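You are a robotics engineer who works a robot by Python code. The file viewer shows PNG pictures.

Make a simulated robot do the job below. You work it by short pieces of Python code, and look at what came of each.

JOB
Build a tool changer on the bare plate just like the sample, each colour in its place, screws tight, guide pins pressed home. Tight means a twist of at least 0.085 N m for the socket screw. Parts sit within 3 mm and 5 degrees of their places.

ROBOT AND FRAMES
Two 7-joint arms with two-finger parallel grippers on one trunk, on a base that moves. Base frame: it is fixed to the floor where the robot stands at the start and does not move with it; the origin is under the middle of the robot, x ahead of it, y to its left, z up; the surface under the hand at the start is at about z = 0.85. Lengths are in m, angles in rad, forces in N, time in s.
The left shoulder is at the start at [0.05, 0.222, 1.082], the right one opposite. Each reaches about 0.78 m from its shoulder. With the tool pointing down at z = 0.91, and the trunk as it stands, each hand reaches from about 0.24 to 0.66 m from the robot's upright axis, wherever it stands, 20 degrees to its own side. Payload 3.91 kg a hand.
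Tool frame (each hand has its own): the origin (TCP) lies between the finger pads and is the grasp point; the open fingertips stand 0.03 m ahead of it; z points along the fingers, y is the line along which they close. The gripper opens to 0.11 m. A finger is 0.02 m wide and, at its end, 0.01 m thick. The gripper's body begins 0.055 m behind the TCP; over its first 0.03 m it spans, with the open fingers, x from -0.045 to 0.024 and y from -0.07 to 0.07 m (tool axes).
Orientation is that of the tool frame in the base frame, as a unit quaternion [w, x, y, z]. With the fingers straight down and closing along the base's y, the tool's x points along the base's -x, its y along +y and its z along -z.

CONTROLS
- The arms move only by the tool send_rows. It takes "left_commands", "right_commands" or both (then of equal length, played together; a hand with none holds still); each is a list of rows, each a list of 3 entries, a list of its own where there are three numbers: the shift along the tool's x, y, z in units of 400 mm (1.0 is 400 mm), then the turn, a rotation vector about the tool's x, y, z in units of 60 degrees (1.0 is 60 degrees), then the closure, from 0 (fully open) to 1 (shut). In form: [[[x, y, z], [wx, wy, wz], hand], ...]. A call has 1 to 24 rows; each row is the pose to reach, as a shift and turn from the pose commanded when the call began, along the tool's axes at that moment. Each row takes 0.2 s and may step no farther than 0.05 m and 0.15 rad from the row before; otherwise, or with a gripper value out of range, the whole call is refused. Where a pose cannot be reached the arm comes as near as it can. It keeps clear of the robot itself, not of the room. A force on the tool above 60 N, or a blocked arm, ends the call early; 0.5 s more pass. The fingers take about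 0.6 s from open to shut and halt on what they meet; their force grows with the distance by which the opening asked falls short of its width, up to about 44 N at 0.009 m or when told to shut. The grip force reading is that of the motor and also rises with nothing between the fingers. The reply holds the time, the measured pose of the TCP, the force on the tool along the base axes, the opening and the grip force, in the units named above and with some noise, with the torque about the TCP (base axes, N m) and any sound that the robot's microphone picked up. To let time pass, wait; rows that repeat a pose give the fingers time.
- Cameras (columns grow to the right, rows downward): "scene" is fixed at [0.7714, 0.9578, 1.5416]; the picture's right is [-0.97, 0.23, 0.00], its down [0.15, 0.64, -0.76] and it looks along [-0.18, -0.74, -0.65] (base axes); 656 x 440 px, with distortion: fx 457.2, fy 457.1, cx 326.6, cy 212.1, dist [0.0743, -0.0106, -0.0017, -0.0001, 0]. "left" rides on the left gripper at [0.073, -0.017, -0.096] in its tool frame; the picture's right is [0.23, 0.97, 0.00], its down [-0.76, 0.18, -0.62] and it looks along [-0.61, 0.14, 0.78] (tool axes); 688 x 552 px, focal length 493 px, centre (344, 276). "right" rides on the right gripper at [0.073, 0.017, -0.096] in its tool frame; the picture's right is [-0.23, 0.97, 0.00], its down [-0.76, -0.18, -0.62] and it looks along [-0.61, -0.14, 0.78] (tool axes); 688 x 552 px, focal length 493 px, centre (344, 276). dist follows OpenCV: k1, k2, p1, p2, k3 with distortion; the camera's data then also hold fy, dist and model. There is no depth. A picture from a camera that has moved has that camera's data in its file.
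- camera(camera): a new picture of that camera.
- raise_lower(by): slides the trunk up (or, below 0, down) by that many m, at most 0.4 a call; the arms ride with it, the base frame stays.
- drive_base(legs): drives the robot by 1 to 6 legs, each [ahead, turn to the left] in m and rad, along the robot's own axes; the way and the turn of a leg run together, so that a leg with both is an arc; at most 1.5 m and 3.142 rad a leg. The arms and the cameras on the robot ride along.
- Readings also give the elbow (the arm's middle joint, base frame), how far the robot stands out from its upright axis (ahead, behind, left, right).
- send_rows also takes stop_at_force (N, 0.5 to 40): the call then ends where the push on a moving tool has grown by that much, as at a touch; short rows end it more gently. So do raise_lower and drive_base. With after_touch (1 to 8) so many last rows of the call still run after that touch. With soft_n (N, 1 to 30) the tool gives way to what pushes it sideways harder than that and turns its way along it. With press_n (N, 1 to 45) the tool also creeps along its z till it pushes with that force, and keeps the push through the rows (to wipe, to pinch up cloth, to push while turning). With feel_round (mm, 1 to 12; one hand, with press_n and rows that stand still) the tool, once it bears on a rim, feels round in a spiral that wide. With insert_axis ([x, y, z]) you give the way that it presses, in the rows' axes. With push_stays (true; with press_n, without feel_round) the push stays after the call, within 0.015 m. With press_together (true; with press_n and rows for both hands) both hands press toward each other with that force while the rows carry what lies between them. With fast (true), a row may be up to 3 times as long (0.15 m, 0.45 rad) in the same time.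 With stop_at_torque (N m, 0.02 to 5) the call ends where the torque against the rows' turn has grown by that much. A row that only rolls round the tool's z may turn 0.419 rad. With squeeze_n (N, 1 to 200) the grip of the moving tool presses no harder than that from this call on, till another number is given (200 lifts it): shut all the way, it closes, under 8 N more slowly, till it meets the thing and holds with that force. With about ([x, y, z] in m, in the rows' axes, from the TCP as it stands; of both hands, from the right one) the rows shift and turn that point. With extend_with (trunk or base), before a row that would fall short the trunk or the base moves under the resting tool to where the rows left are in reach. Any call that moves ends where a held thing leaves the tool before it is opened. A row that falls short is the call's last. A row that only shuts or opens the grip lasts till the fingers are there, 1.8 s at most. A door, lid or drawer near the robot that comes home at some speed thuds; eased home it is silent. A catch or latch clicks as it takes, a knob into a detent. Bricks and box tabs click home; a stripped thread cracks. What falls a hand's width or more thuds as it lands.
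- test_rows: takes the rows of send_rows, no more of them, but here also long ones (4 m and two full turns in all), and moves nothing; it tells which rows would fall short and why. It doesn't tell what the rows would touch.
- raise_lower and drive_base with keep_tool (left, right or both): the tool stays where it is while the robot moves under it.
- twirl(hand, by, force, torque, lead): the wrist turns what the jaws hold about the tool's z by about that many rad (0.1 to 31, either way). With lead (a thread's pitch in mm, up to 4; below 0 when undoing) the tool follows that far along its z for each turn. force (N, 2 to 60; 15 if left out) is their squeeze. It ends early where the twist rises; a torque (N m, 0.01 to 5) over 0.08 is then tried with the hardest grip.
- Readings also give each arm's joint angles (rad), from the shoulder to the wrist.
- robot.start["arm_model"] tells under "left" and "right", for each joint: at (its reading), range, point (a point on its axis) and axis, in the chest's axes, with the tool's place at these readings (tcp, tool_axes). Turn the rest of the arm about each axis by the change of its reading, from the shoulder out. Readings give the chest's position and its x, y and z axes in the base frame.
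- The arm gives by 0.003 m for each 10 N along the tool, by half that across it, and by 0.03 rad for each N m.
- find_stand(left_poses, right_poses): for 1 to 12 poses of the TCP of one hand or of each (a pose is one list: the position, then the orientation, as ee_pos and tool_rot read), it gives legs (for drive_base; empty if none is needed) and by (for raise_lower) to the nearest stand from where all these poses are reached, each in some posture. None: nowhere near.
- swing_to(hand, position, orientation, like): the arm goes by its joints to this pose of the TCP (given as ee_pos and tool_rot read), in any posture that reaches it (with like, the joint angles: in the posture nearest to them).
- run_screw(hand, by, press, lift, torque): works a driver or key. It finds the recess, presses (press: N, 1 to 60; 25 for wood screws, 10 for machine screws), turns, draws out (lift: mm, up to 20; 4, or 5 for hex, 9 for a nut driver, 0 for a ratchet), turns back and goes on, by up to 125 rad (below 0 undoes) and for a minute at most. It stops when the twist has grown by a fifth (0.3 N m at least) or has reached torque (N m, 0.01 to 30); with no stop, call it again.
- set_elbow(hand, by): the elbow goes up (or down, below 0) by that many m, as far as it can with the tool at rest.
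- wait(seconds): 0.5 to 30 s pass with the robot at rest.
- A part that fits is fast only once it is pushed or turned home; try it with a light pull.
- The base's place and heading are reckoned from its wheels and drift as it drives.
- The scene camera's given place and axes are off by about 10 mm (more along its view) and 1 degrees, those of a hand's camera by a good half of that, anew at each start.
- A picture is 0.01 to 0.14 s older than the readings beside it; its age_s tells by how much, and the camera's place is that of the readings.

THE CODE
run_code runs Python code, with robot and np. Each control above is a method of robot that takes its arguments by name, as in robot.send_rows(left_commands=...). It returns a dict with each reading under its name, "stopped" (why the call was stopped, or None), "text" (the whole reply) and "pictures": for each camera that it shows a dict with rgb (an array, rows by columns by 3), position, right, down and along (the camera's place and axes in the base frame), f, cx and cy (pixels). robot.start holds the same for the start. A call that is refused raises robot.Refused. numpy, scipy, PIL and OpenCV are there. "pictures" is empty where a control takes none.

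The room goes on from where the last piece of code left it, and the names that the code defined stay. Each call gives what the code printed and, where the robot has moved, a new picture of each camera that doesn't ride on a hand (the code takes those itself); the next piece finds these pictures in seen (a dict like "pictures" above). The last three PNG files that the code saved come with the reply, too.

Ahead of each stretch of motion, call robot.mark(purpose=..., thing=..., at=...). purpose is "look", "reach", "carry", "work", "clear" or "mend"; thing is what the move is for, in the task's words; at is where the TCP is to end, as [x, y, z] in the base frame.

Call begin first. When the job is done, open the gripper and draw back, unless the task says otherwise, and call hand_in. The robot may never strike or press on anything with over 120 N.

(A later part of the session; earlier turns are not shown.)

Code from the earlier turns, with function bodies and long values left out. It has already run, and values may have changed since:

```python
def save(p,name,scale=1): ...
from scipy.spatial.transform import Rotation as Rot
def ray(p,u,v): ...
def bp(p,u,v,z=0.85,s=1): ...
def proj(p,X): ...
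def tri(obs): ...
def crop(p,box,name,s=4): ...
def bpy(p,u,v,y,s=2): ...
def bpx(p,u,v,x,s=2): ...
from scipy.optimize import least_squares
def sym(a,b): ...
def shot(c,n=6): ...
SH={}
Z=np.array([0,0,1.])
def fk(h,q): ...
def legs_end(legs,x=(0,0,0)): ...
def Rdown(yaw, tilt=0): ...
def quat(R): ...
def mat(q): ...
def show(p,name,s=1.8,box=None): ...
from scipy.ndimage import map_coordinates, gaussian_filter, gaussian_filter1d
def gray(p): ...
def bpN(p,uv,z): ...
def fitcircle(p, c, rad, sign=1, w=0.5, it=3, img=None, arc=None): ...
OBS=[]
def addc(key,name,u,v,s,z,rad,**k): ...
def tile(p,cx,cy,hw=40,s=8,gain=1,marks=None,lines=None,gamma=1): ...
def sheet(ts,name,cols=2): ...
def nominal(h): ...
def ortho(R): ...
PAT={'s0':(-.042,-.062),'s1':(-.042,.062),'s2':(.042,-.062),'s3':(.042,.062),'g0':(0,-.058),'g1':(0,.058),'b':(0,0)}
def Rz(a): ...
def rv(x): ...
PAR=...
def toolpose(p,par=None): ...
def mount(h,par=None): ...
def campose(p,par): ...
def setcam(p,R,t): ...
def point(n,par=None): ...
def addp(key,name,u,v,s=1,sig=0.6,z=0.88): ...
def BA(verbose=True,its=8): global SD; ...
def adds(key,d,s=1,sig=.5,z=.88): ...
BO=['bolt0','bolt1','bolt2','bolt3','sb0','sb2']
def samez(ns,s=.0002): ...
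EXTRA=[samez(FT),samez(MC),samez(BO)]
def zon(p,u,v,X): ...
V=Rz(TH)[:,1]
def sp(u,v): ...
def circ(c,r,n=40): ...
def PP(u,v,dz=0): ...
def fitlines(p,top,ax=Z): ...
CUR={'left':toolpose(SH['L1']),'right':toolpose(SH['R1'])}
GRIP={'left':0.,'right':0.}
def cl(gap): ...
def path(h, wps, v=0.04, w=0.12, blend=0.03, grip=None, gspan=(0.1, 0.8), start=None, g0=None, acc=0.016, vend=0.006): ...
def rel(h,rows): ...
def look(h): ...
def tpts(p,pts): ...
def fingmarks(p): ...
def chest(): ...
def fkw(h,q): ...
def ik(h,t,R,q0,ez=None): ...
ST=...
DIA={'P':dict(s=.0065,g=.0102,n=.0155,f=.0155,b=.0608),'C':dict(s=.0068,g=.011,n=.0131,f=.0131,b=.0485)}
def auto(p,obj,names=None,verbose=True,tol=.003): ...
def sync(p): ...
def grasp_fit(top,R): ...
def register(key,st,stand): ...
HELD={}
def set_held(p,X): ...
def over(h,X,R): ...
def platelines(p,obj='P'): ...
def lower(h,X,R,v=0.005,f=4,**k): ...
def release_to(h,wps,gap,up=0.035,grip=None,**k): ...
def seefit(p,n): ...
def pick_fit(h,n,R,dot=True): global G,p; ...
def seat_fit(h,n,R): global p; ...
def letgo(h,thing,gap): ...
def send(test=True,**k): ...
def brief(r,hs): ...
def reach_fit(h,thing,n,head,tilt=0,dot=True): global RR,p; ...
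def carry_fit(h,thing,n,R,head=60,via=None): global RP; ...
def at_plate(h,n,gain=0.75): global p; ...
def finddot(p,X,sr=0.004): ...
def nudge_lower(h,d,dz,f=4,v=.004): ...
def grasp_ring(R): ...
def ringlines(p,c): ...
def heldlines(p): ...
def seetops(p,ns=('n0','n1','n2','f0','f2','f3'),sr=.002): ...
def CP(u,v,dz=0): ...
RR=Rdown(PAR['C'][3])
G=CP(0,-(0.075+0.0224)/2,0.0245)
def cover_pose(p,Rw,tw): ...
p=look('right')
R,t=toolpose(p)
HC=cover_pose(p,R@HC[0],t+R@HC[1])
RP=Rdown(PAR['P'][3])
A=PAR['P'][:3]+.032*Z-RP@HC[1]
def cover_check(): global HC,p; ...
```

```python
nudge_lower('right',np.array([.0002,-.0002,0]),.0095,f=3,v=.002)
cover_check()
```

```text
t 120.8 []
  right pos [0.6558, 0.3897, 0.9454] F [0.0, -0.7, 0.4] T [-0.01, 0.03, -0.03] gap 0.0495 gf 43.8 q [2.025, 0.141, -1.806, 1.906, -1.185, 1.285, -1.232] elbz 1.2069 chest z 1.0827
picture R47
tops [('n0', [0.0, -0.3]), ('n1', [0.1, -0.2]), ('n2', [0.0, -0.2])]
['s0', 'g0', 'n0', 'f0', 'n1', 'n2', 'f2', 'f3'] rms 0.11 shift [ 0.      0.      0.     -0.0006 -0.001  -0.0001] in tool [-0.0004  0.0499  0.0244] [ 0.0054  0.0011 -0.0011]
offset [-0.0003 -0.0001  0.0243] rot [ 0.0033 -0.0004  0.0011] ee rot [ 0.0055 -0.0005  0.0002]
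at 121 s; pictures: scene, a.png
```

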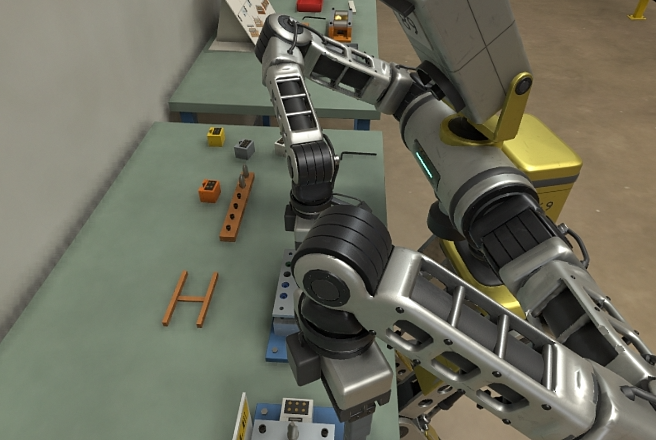

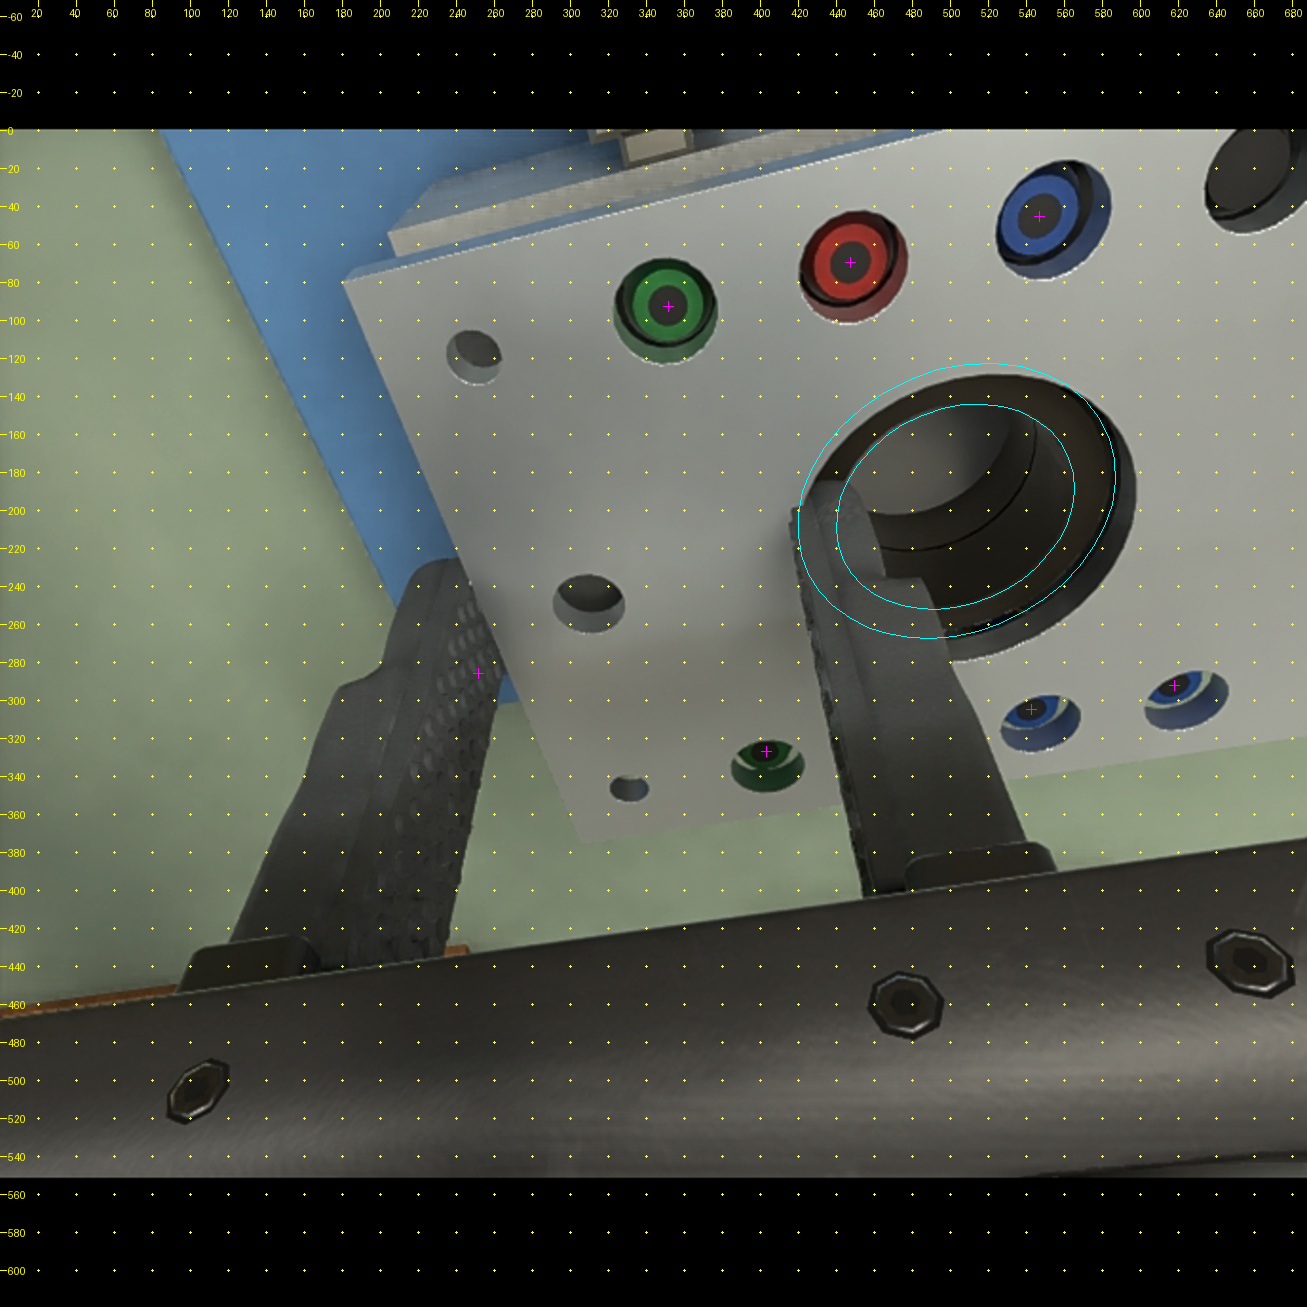

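```python
letgo('right','cover',.064)
p=look('right');seetops(p);BA(False)
cover_pose(p,Rz(PAR['P'][3]),PAR['P'][:3]+.006*Z)
show(p,'a.png',1.8)
```

```text
t 121.4 []
  right pos [0.6559, 0.3896, 0.9453] F [-0.3, -0.6, 2.9] T [0.05, -0.02, 0.0] gap 0.0635 gf 0.0 q [2.023, 0.143, -1.806, 1.908, -1.189, 1.281, -1.232] elbz 1.2085 chest z 1.0827
picture R48
tops [('n0', [-0.2, -0.2]), ('n1', [-0.4, -0.2]), ('n2', [0.1, 0.3]), ('f0', [0.8, -0.3]), ('f3', [0.5, 0.0])]
['s0', 's2', 'g0'] rms 0.0 shift [-0.      0.0007 -0.0018 -0.0254  0.0092  0.0004] in tool [-0.      0.0505  0.0445] [-0.0286  0.0017 -0.0017]
at 121 s; pictures: scene, a.png
```

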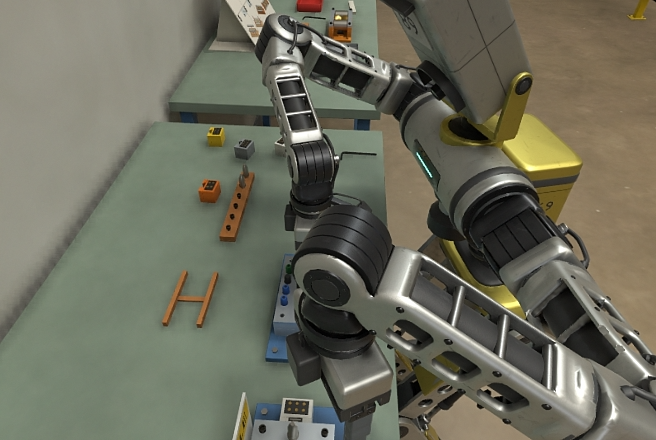

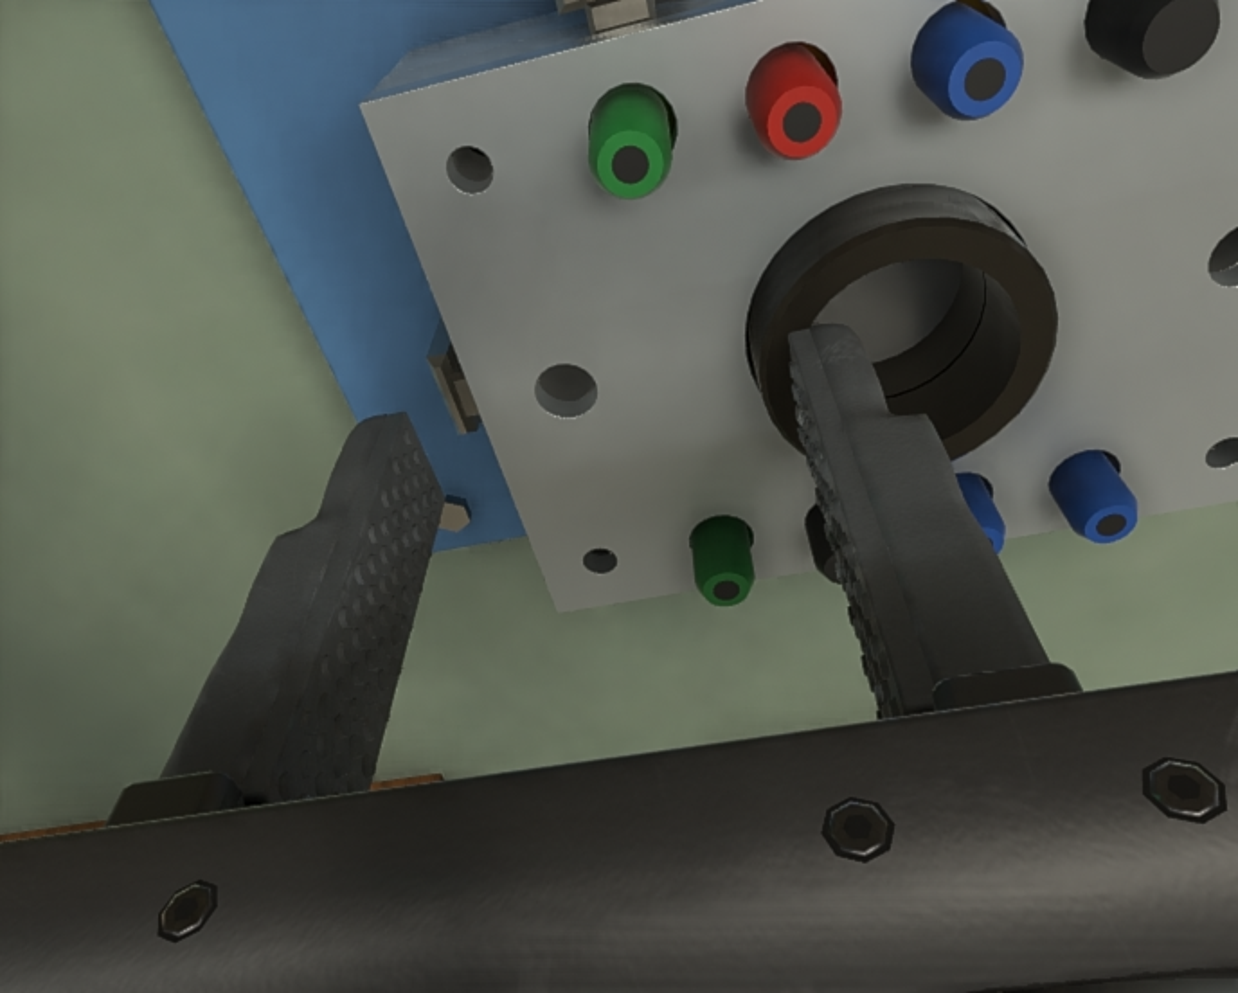

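```python
OBS[:]=[o for o in OBS if o[0]!='R48']
PAR['D']=PAR['P']+[0,0,.006,0];DIA['D']=DIA['C']
EXTRA.append(((lambda par:(par['D']-par['P']-[0,0,.006,0])/[.0004,.0004,.0001,.004]),{'D','P'}))
auto(p,'D',['s0','s2','g0']);BA(False)
sheet([tile(p,250,250,50,8,marks=proj(p,PAR['bolt2']),gain=1.5)],'b.png',1)
CUR['right']=(RP,CUR['right'][1])
RR=Rdown(np.radians(15))
G=np.r_[PAR['pin1'][:2],0.906];print(PAR['pin1'])
robot.mark(purpose="reach",thing="guide pin",at=G.tolist())
send(right=path('right',[(CUR['right'][1]+.04*Z,CUR['right'][0]),(G+.07*Z,RR),(G+.038*Z,RR)],blend=.03,v=.045,grip=cl(.03),gspan=(.3,.8)))
p=look('right')
def pinlines(p,top): return [proj(p,circ(top-Z*d,r)) for d,r in ((0,.0025),(.012,.007),(.030,.008),(.032,.008))]
sheet([tile(p,380,200,130,4.5,lines=pinlines(p,PAR['pin1'])+pinlines(p,PAR['pin0']),gain=1.3)],'a.png',1)
```

```text
auto D [('s0', [-0.0, 0.7], 7.2), ('s2', [-0.2, 0.8], 7.1), ('g0', [-0.1, 0.8], 11.4)]
[0.7585 0.0734 0.9011]
t 124.1 []
  right pos [0.7582, 0.0735, 0.9447] F [0.1, 0.9, -0.6] T [0.01, -0.01, 0.0] gap 0.0307 gf 0.1 q [1.955, 1.025, -1.88, 1.838, -1.375, 1.541, -2.658] elbz 1.14 chest z 1.0815
picture R49
at 124 s; pictures: scene, b.png, a.png
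```

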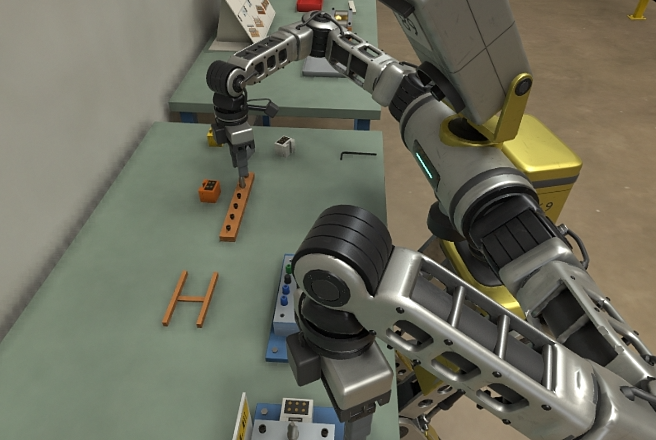

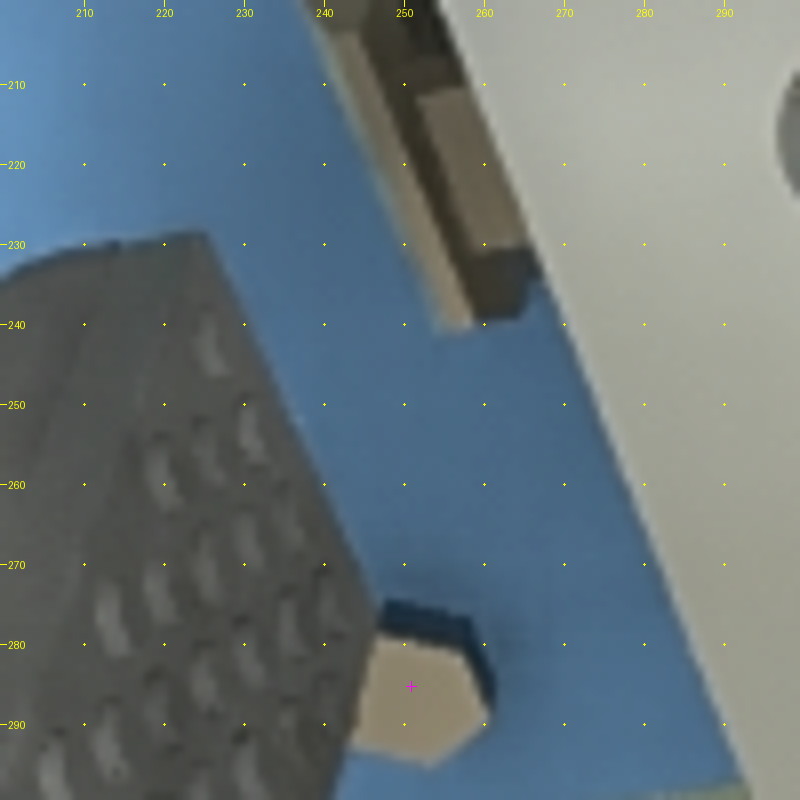

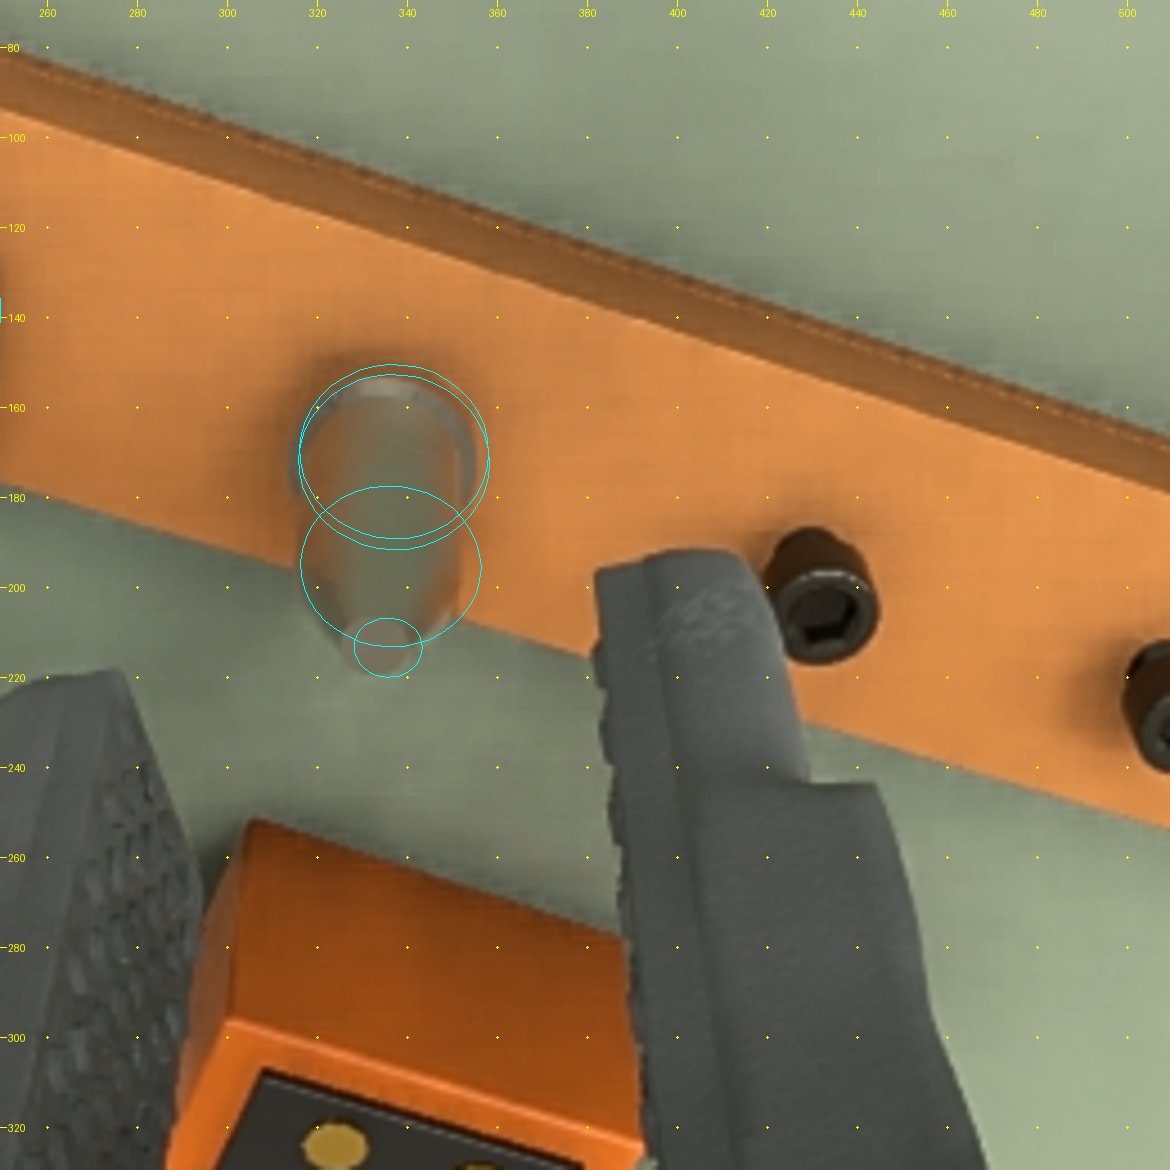

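```python
from scipy import ndimage
def seebolts(p,verbose=True):
    got=[]
    for n in BO[:4]:
        X=PAR[n]
        if (X-p['position'])@p['along']<.05 or np.linalg.norm(X-p['position'])>.32: continue
        g=np.arange(-.009,.009,.0001);gx,gy=np.meshgrid(g,g);uv=proj(p,X+np.stack([gx.ravel(),gy.ravel(),0*gx.ravel()],1))
        if uv.min()<0 or uv[:,0].max()>687 or uv[:,1].max()>450: continue
        a=p['rgb'].astype(np.float32);ch=[map_coordinates(a[...,i],uv[:,::-1].T,order=1).reshape(gx.shape) for i in range(3)]
        c=[np.median(x[80:100,80:100]) for x in ch]
        if c[0]<c[2]: continue
        m=(abs(ch[0]-c[0])<.3*c[0])&(ch[0]>.85*ch[2]);l,_=ndimage.label(m);m=(l==l[90,90])&m
        if not m.any(): continue
        cx,cy=gx[m].mean(),gy[m].mean();ev=np.linalg.eigvalsh(np.cov(gx[m],gy[m]));ar=m.sum()*.01
        if 80<ar<105 and ev[1]/ev[0]<1.15:
            addp(p['key'],n,*proj(p,X+[cx,cy,0])[0],1,.4);got.append((n,round(cx*1e3,1),round(cy*1e3,1)))
        elif verbose>1: print(p['key'],n,ar,ev[1]/ev[0])
    if verbose and got: print(p['key'],[(a,float(b),float(c)) for a,b,c in got])
    return got
for k,q in SH.items():
    if q['cam']!='scene' and q['stand']==1: seebolts(q,2)
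adds('R49',dict(pin1=(333.7,213),sc0=(432.3,206.3)),z=.874)
adds('R1',dict(sc0=(555+200,217+400),sc1=(738+200,222+400),sc2=(920+200,226+400),sc3=(1102+200,231+400)),4,z=.874)
adds('S0',dict(sc0=(238.4,194.6),sc1=(235.2,204.6),sc2=(231.5,215.2),sc3=(227.8,226.4)),z=.874,sig=.7)
EXTRA.append(samez(['sc0','sc1','sc2','sc3']))
BA();sync(p);print([PAR['sc%d'%i] for i in range(4)],PAR['D']-PAR['P'])
G=np.r_[PAR['pin1'][:2],0.906]
r=send(right=path('right',[(G,RR)],v=.018)+[(G,RR,1.)],squeeze_n=44)
p=look('right')
sheet([tile(p,340,260,70,8,lines=pinlines(p,PAR['pin1']),gain=2)],'a.png',1)
```

```text
L7 bolt2 324.0 1.000000000000001
L7 bolt3 67.29 1.0128114123203515
L8 bolt3 66.67 1.030142438407295
L11 bolt3 66.73 1.0161304825882347
L12 bolt3 66.68 1.017900375721903
R16 bolt3 252.83 1.8937017689588571
R17 bolt3 243.97 2.1039641254723773
R20 bolt1 69.01 1.0056620879119067
R20 bolt3 324.0 1.000000000000001
R21 bolt1 68.33 1.003147635063218
R21 bolt3 323.5 1.0086654424147066
R24 bolt1 67.9 1.0284442442683197
R24 bolt3 130.4 9.146280397407317
R25 bolt1 67.07000000000001 1.0241108633951905
R28 bolt3 202.44 2.534921102922495
R29 bolt3 271.13 1.3980984029160928
R32 bolt1 67.71000000000001 1.0379462177289072
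R32 bolt2 68.21000000000001 1.0173095237610428
R32 bolt3 274.92 1.1360684023268774
R33 bolt1 67.36 1.0350806846763796
R36 bolt3 7.390000000000001 4.362668942083425
R37 bolt3 198.21 2.4467060838962356
R38 bolt3 207.48000000000002 2.2075119769817273
R41 bolt2 65.8 1.0149465678814147
R41 bolt3 67.0 1.0366721663037328
R42 bolt2 65.38 1.0148139064565715
R42 bolt3 67.01 1.038943173510581
R46 bolt2 243.91 1.8358866280858461
R47 bolt2 269.16 1.7120905981590506
R48 bolt2 56.76 1.5804650158173035
res {'R42': 0.2, 'R43': 0.26, 'R46': 0.19, 'R47': 0.12, 'R48': 0.22, 'R49': 0.19} fing 0.57 bad []
mleft [-3.8 -0.7  8.7 -3.3 -2.1  2.8] +- [0.2 0.2 0.5 0.9 1.  0.8]
mright [ 7.6  5.2 -1.8  3.1 12.1  3.5] +- [0.2 0.1 0.4 0.6 0.7 0.8]
fing [ 9.8 30.1  0.7] +- [0.1 0.5 0.1]
P [ 670.8  437.2  895.2 -294.4] +- [0.2 0.1 0.4 0.7]
sync [0.7578 0.0739 0.9446] aim was [0.7585 0.0734 0.944 ] rot diff [ 0.0017  0.0029 -0.0008]
[array([0.7705, 0.1112, 0.8732]), array([0.7808, 0.1458, 0.8731]), array([0.7911, 0.1803, 0.8731]), array([0.8016, 0.2147, 0.8731])] [-0.0001  0.0002  0.006   0.0005]
t 125.8 []
  right pos [0.7574, 0.0733, 0.9061] F [-0.9, -0.2, 0.8] T [0.0, -0.01, -0.04] gap 0.0114 gf 43.9 q [1.874, 1.033, -1.906, 1.854, -1.442, 1.461, -2.651] elbz 1.1265 chest z 1.0815
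picture R50
at 126 s; pictures: scene, a.png
```

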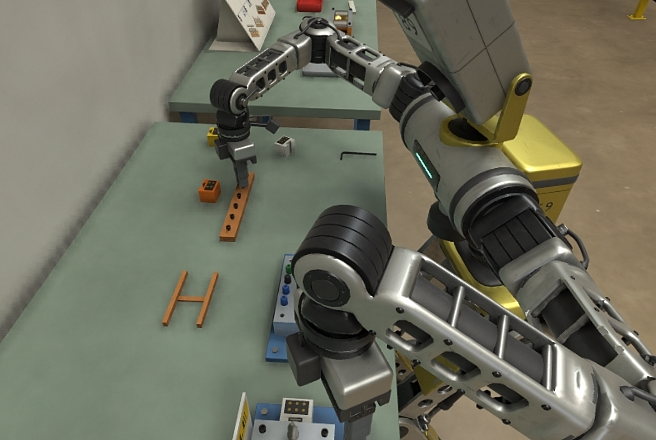

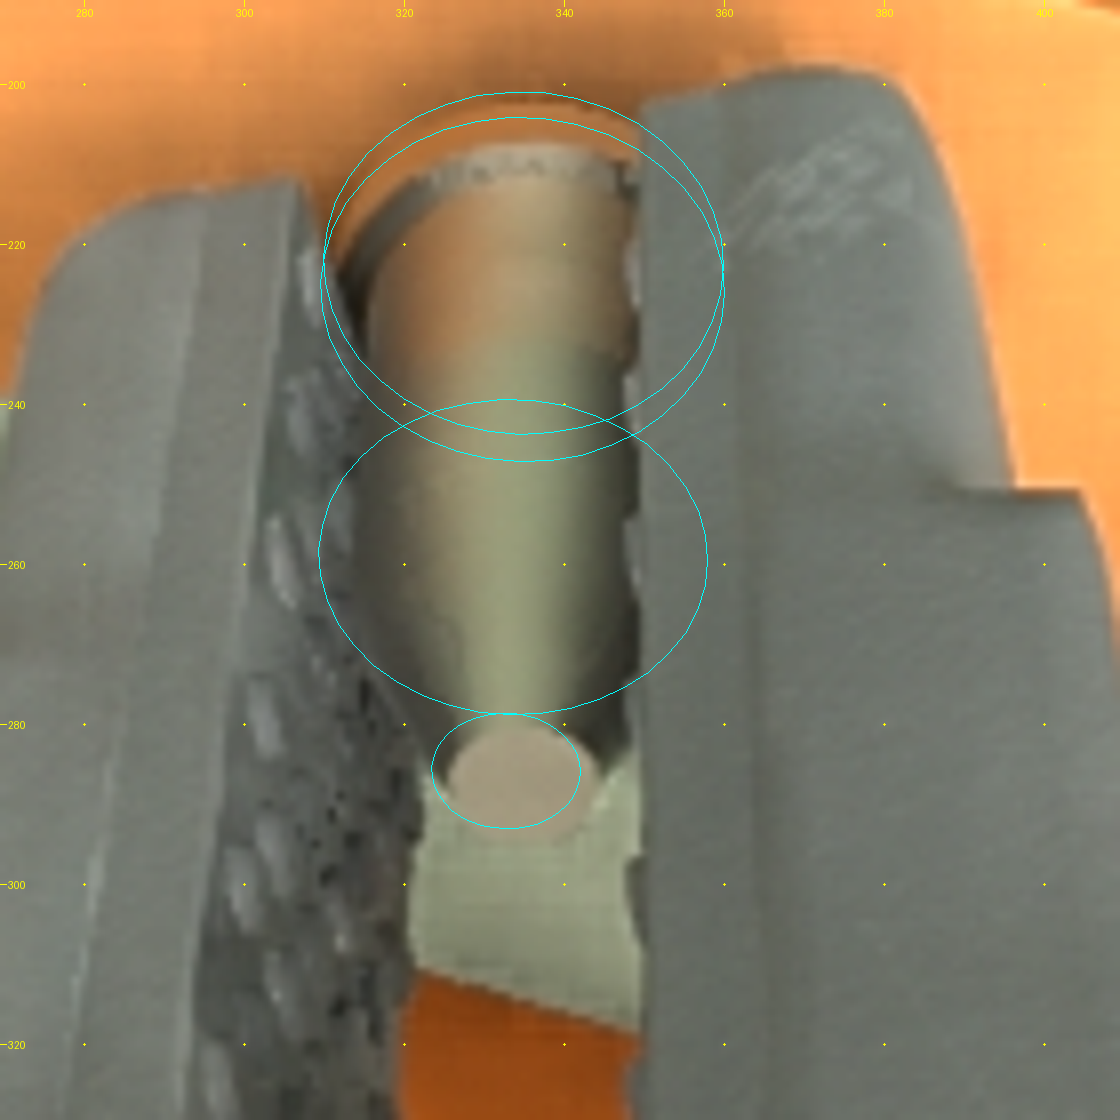

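```python
def seebolts(p,verbose=True):
    got=[]
    for n in BO[:4]:
        X=PAR[n]
        if (X-p['position'])@p['along']<.05 or np.linalg.norm(X-p['position'])>.32: continue
        g=np.arange(-.009,.009,.0001);gx,gy=np.meshgrid(g,g);uv=proj(p,X+np.stack([gx.ravel(),gy.ravel(),0*gx.ravel()],1))
        if uv.min()<0 or uv[:,0].max()>687 or uv[:,1].max()>450: continue
        a=p['rgb'].astype(np.float32);ch=[map_coordinates(a[...,i],uv[:,::-1].T,order=1).reshape(gx.shape) for i in range(3)]
        c=[np.median(x[80:100,80:100]) for x in ch]
        if c[0]<c[2]: continue
        m=(abs(ch[0]-c[0])<.3*c[0])&(ch[0]>.85*ch[2]);l,_=ndimage.label(m);m=(l==l[90,90])&m
        if m.sum()<100: continue
        cx,cy=gx[m].mean(),gy[m].mean();ev=np.linalg.eigvalsh(np.cov(gx[m],gy[m]));ar=m.sum()*.01
        if 62<ar<72 and ev[1]/ev[0]<1.1:
            addp(p['key'],n,*proj(p,X+[cx,cy,0])[0],1,.3);got.append((n,round(float(cx*1e3),1),round(float(cy*1e3),1)))
    if verbose and got: print(p['key'],got)
    return got
for k,q in SH.items():
    if q['cam']!='scene' and q['stand']==1: seebolts(q,False)
adds('R48',dict(bolt2=(249.8,286.8)))
BA();print(PAR['D']-PAR['P'])
set_held(p,bp(p,335,287.5,PAR['pin1'][2])-0.050*Z)
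DFREE=['s0','s1','s2','s3','g0','g1']
def at_cover(h,X,gain=.65,skip=(),hw=220,s=2.5):
    global p
    p=look(h);got=auto(p,'D',[k for k in DFREE if k not in skip])+seebolts(p);BA(False);sync(p)
    CUR[h]=(CUR[h][0],p['aim'][1]+gain*(CUR[h][1]-p['aim'][1]))
    sheet([tile(p,344,220,hw,s,lines=[proj(p,circ(point('D'+n),DIA['D'][n[0]]/2)) for n in DFREE]+heldlines(p),gain=1.2)],'a.png',1)
    R,t=toolpose(p);print('offset',t+R@HELD[h]-X);return got
def heldlines(p):
    R,t=toolpose(p);c=t+R@HELD[p['cam']];return [proj(p,circ(c+d*Z,r)) for d,r in ((.05,.0025),(.02,.0075),(0,.0045))]
RP=Rz(np.radians(5))@RR
A=over('right',point('Pg1')+0.014*Z,RP)
robot.mark(purpose="carry",thing="guide pin",at=(A-0.026*Z).tolist())
send(right=path('right',[(CUR['right'][1]+[0,0,.085],RR),(A+[0,0,.028],RP),(A,RP)],blend=.04,v=.045))
at_cover('right',point('Pg1'),skip=['g1'])
sheet([tile(p,337,210,60,8,lines=heldlines(p),gain=1.5)],'b.png',1)
```

```text
res {'R42': 0.17, 'R43': 0.27, 'R46': 0.19, 'R47': 0.11, 'R48': 0.33, 'R49': 0.19} fing 0.57 bad []
mleft [-3.8 -0.6  8.7 -3.1 -2.1  2.8] +- [0.2 0.1 0.5 0.8 1.  0.8]
mright [ 7.6  5.2 -1.7  3.3 12.   3.5] +- [0.2 0.1 0.4 0.6 0.6 0.7]
fing [ 9.8 30.1  0.8] +- [0.1 0.5 0.1]
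P [ 670.8  437.2  895.2 -294.4] +- [0.2 0.1 0.4 0.7]
[-0.0001  0.0005  0.006   0.0003]
held point in tool [-0.0013 -0.0001  0.0555]
t 129.1 []
  right pos [0.6865, 0.4911, 0.9629] F [0.7, 0.2, -0.6] T [-0.01, -0.05, 0.0] gap 0.0114 gf 44.2 q [1.96, -0.187, -1.719, 1.426, -1.157, 1.424, -1.972] elbz 1.1918 chest z 1.0831
picture R51
auto D [('s1', [-1.0, -0.6], 7.1)]
sync [0.6871 0.4919 0.9632] aim was [0.6864 0.4923 0.9647] rot diff [-0.0029 -0.0044 -0.0035]
offset [ 0.001  -0.0006  0.0125]
at 129 s; pictures: scene, a.png, b.png
```

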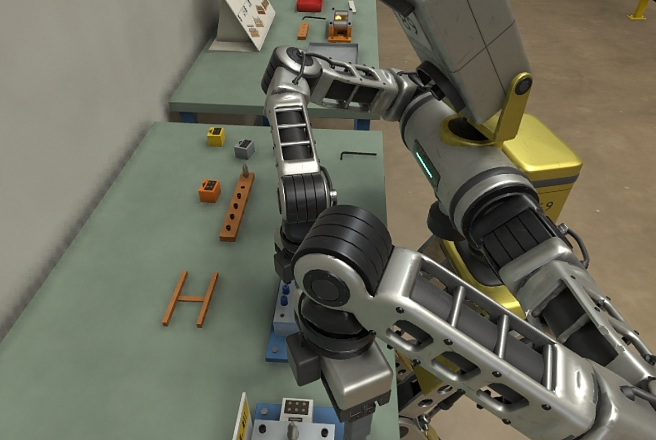

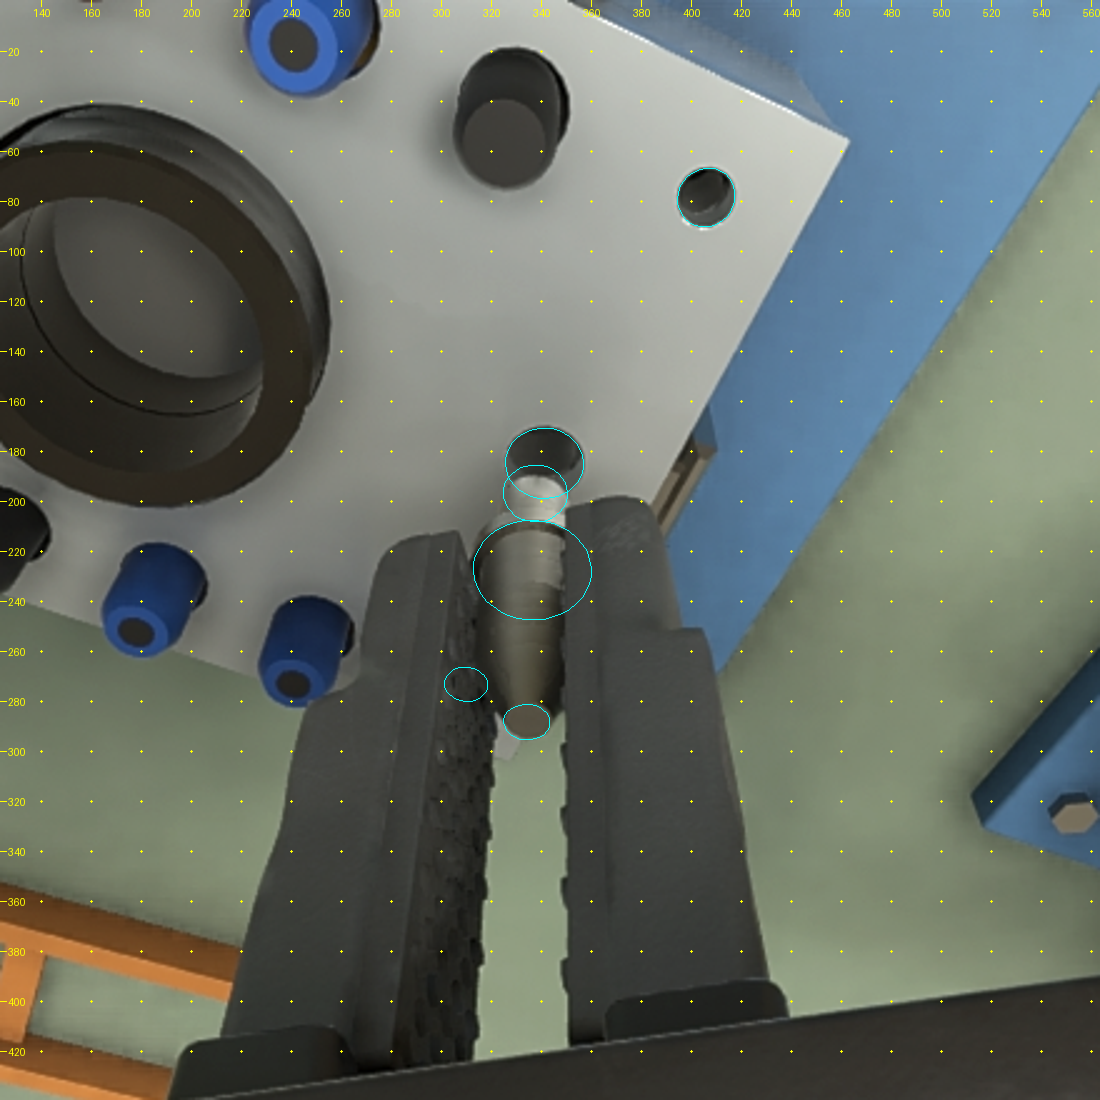

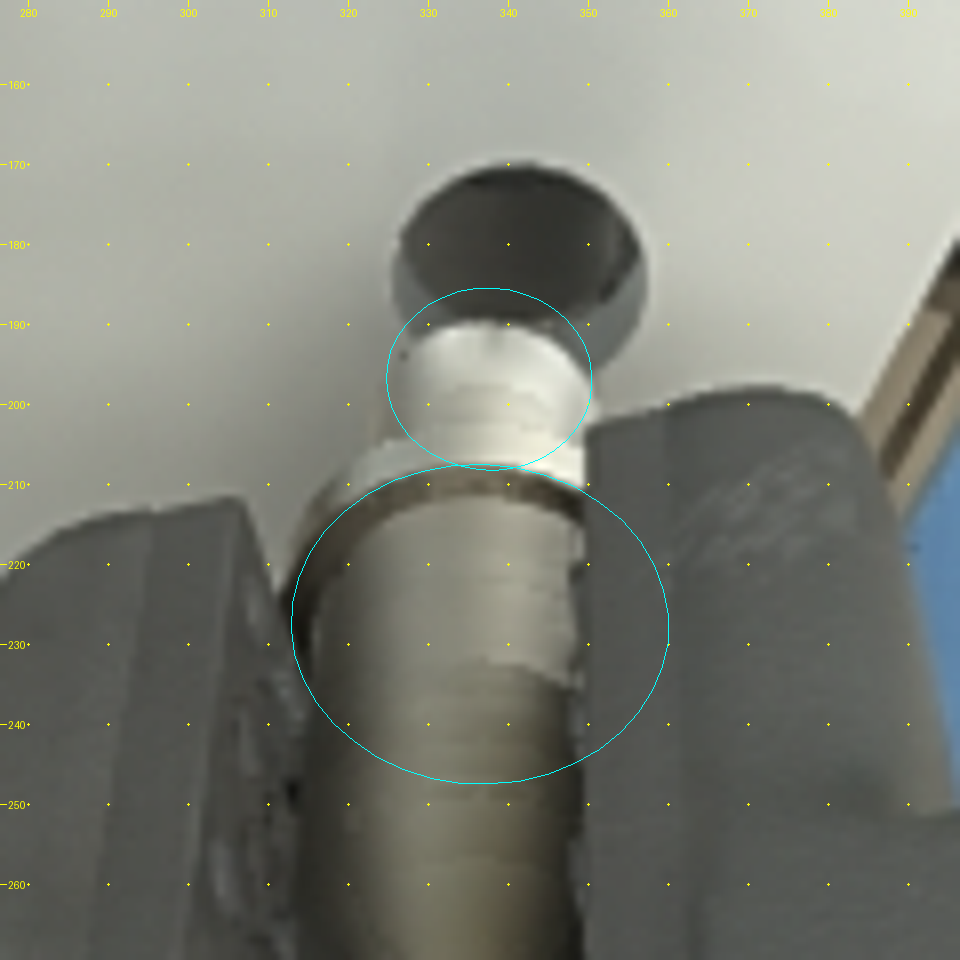

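```python
adds(p['key'],dict(Dg1=(341.3,184.7)));BA(False)
CUR['right']=(RP,p['aim'][1]+.7*(toolpose(p)[1]-p['aim'][1]))
lower('right',point('Pg1')+.0001*V-0.012*Z,RP,v=.004,f=5)
at_cover('right',point('Pg1'),skip=['g1'],hw=150,s=3.5)
```

```text
t 130.9 ["stopped in row 7 (right hand): the force on the tool changed by as much as was asked; the commanded pose now lies on the row's line, as far along as the tool got"]
  right pos [0.6865, 0.4936, 0.9473] F [0.8, 0.4, -4.4] T [0.03, -0.02, -0.01] gap 0.0114 gf 44.2 q [1.932, -0.192, -1.744, 1.438, -1.183, 1.396, -1.96] elbz 1.1813 chest z 1.083
target [0.6864 0.4924 0.9387]
picture R52
auto D [('s1', [0.3, 0.6], 7.2)]
sync [0.6866 0.4926 0.9471] aim was [0.6865 0.4936 0.9473] rot diff [-0.0052 -0.0027 -0.0032]
offset [ 0.0004 -0.     -0.0036]
at 131 s; pictures: scene, a.png
```

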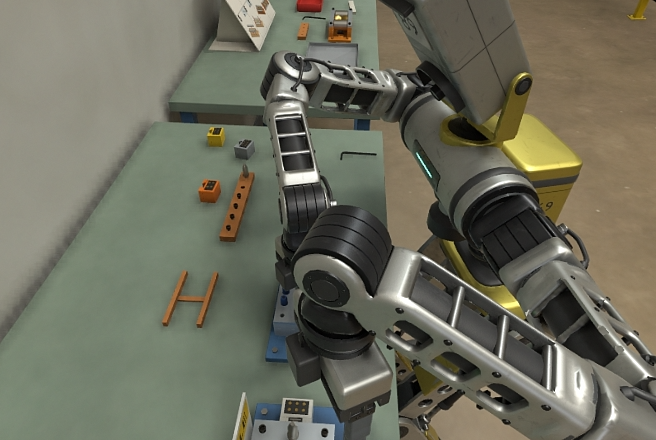

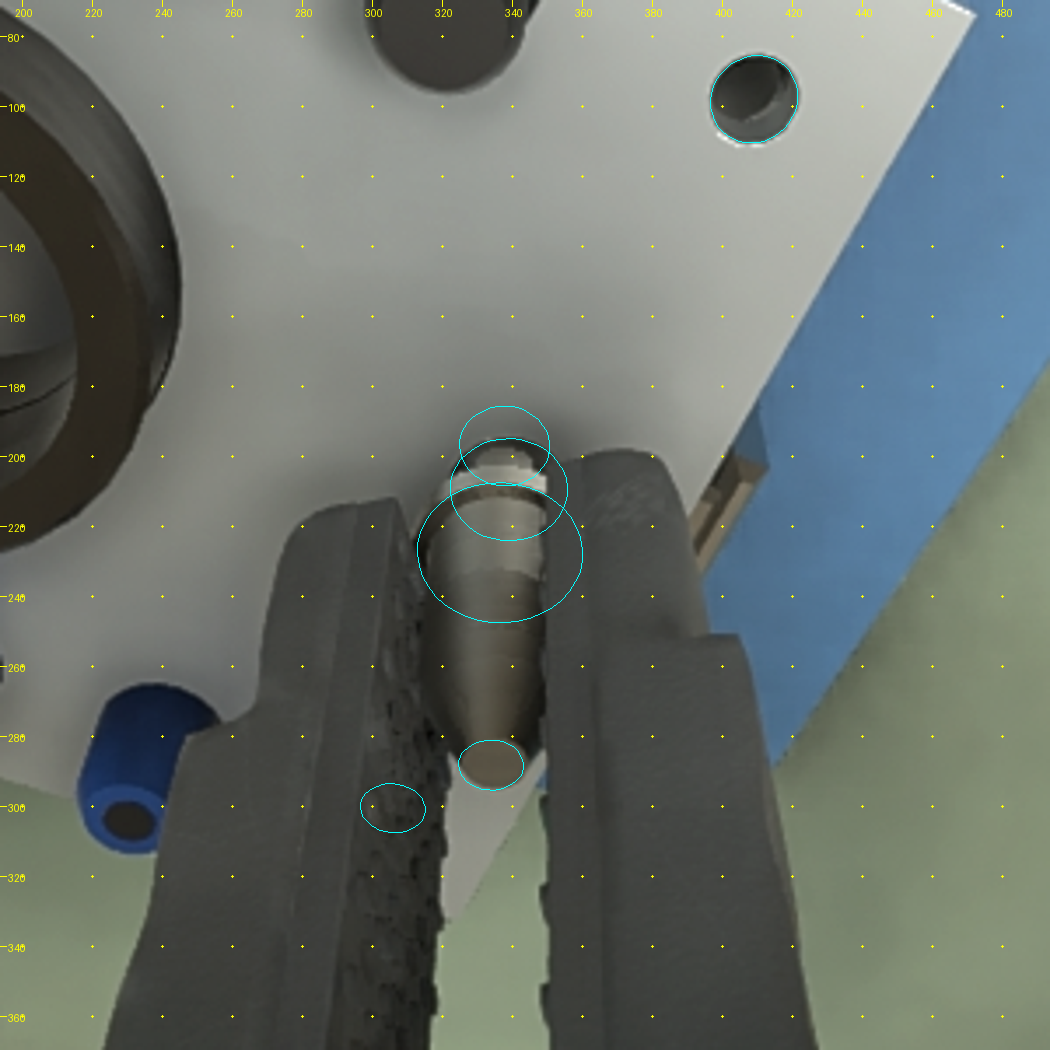

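```python
def press(h,n,rows=8,**k):
    R,t=CUR[h];return send(**{h:[(t,R,GRIP[h])]*rows},press_n=n,test=False,**k)
robot.mark(purpose="work",thing="guide pin",at=(CUR['right'][1]-.008*Z).tolist())
press('right',35)
at_cover('right',point('Pg1'),skip=['g1'],hw=110,s=5)
```

```text
t 132.7 ['heard: snap']
  right pos [0.6868, 0.4926, 0.9351] F [-1.2, -4.3, 30.8] T [-0.12, 0.02, 0.03] gap 0.0114 gf 44.1 q [1.909, -0.194, -1.761, 1.445, -1.211, 1.368, -1.948] elbz 1.1763 chest z 1.0833
picture R53
auto D [('s1', [-0.2, 0.1], 7.2)]
sync [0.687  0.4924 0.9349] aim was [0.6868 0.4926 0.9351] rot diff [ 0.0025 -0.009  -0.0081]
offset [ 0.0011  0.0002 -0.0158]
at 133 s; pictures: scene, a.png
```

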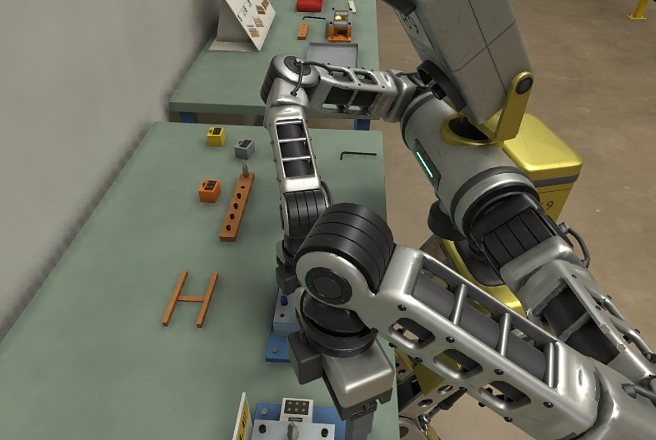

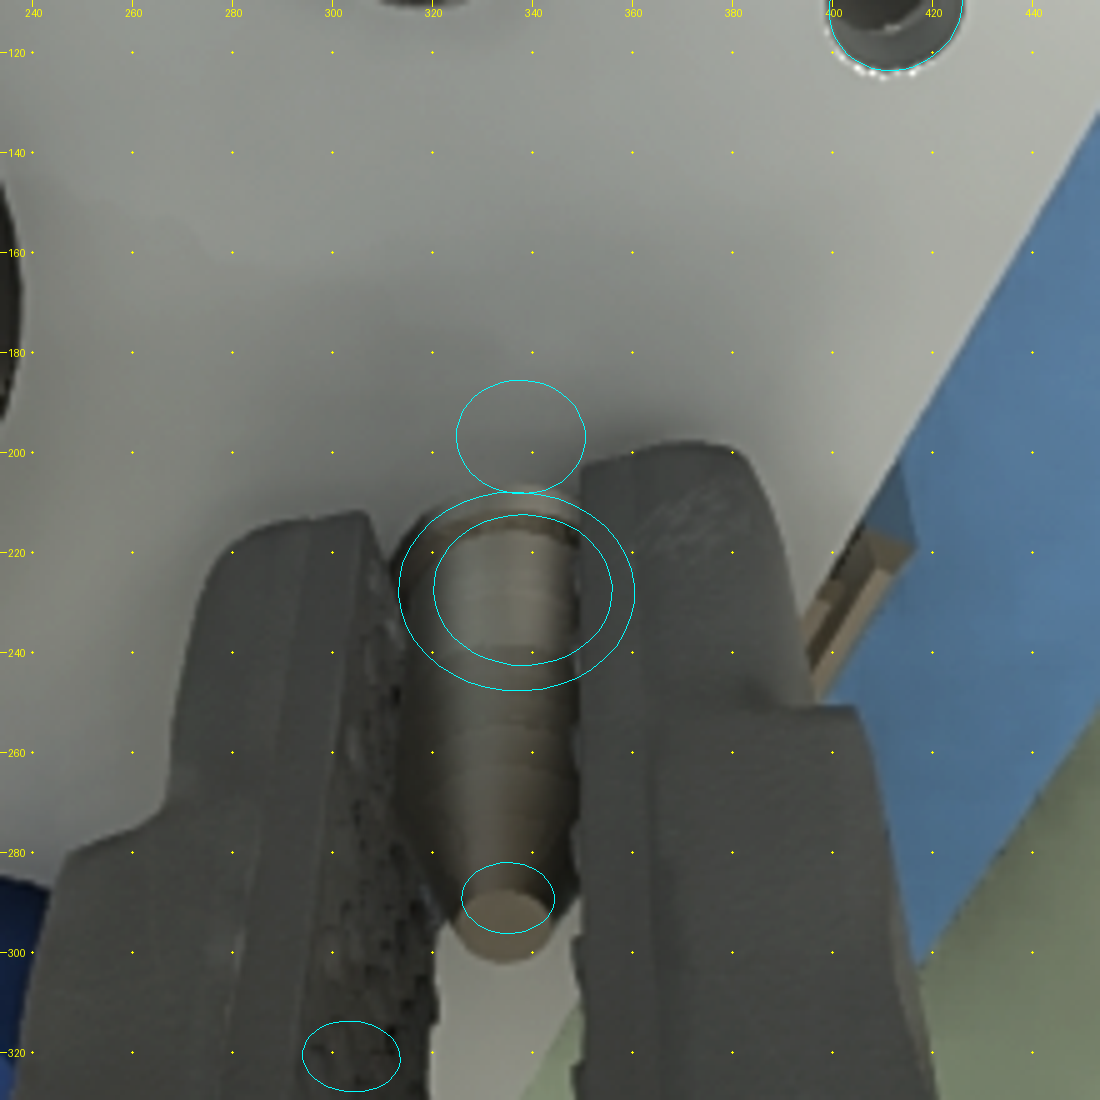

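```python
print('pin top over plate',zon(p,334.3,294.8,point('Pg1'))-PAR['P'][2])
def pull(h,d=.004,f=6):
    R,t=CUR[h];return send(**{h:[(t+Z*z,R,GRIP[h]) for z in np.linspace(0,d,4)[1:]]},stop_at_force=f,test=False)
r=pull('right')
```

```text
pin top over plate 0.037850321172850254
t 133.5 []
  right pos [0.6869, 0.4926, 0.9351] F [-0.4, -4.8, 24.7] T [-0.1, -0.03, 0.0] gap 0.0114 gf 44.4 q [1.909, -0.194, -1.761, 1.445, -1.21, 1.37, -1.946] elbz 1.1763 chest z 1.0831
at 134 s; pictures: scene
```

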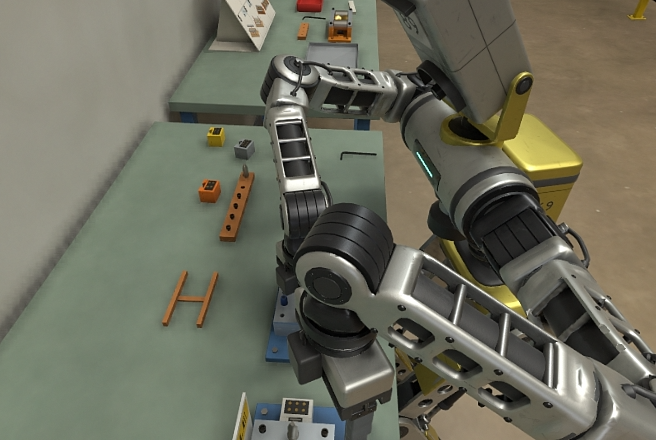

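```python
def pull(h,f=5):
    R,t=CUR[h];F=ST[h+'_ft_force'][2];d=(F+f)*.00045
    r=send(**{h:[(t+Z*z,R,GRIP[h]) for z in np.linspace(0,d,6)[1:]]},stop_at_force=min(40,F+f),test=False)
    CUR[h]=(R,np.array(r[h+'_ee_pos']));return r
r=pull('right')
```

```text
t 134.8 []
  right pos [0.6871, 0.4928, 0.9352] F [2.3, -0.8, -6.9] T [0.05, -0.14, -0.01] gap 0.0114 gf 43.9 q [1.911, -0.194, -1.758, 1.447, -1.206, 1.377, -1.95] elbz 1.1748 chest z 1.0825
at 135 s; pictures: scene
```

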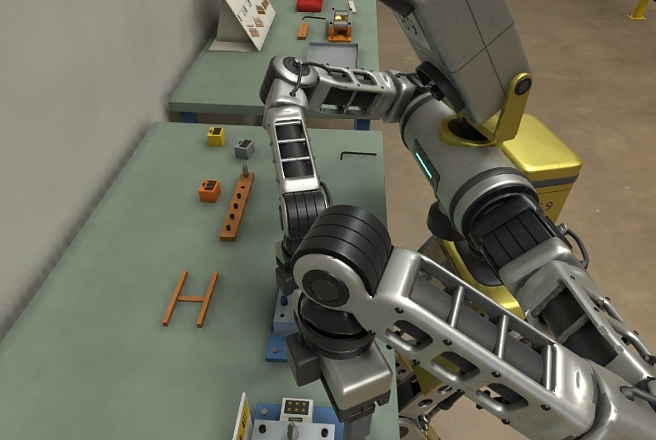

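```python
def resync(h): CUR[h]=(CUR[h][0],np.array(ST[h+'_ee_pos']))
letgo('right','guide pin',.028);resync('right')
p=look('right');auto(p,'D',['s1']);BA(False);sync(p);DFREE.remove('g1')
RR=Rdown(np.radians(12))
G=np.r_[PAR['pin0'][:2],0.9065]
robot.mark(purpose="reach",thing="guide pin",at=G.tolist())
send(right=path('right',[(CUR['right'][1]+.065*Z,CUR['right'][0]),(G+.075*Z,RR),(G+.038*Z,RR)],blend=.028,v=.045))
p=look('right')
def pinlines(p,top): return [proj(p,circ(top-Z*d,r)) for d,r in ((0,.0025),(.030,.0075))]
sheet([tile(p,340,195,60,8,lines=pinlines(p,PAR['pin0']),gain=1.5)],'a.png',1);print(proj(p,PAR['pin0']))
```

```text
t 136.2 []
  right pos [0.6871, 0.4929, 0.9354] F [-0.3, 1.7, -0.6] T [0.0, 0.02, 0.02] gap 0.0288 gf 0.1 q [1.911, -0.195, -1.758, 1.445, -1.208, 1.377, -1.95] elbz 1.1748 chest z 1.0827
picture R54
auto D [('s1', [-0.3, 0.5], 7.2)]
sync [0.6872 0.4928 0.935 ] aim was [0.6871 0.4929 0.9354] rot diff [-0.0037 -0.0046 -0.0055]
t 139.6 []
  right pos [0.7467, 0.0318, 0.947] F [0.7, -0.5, 0.2] T [-0.02, 0.01, -0.01] gap 0.0288 gf 0.1 q [1.96, 1.148, -1.871, 1.848, -1.403, 1.583, -2.709] elbz 1.1309 chest z 1.0817
picture R55
[[339.0537 207.8716]]
at 140 s; pictures: scene, a.png
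```

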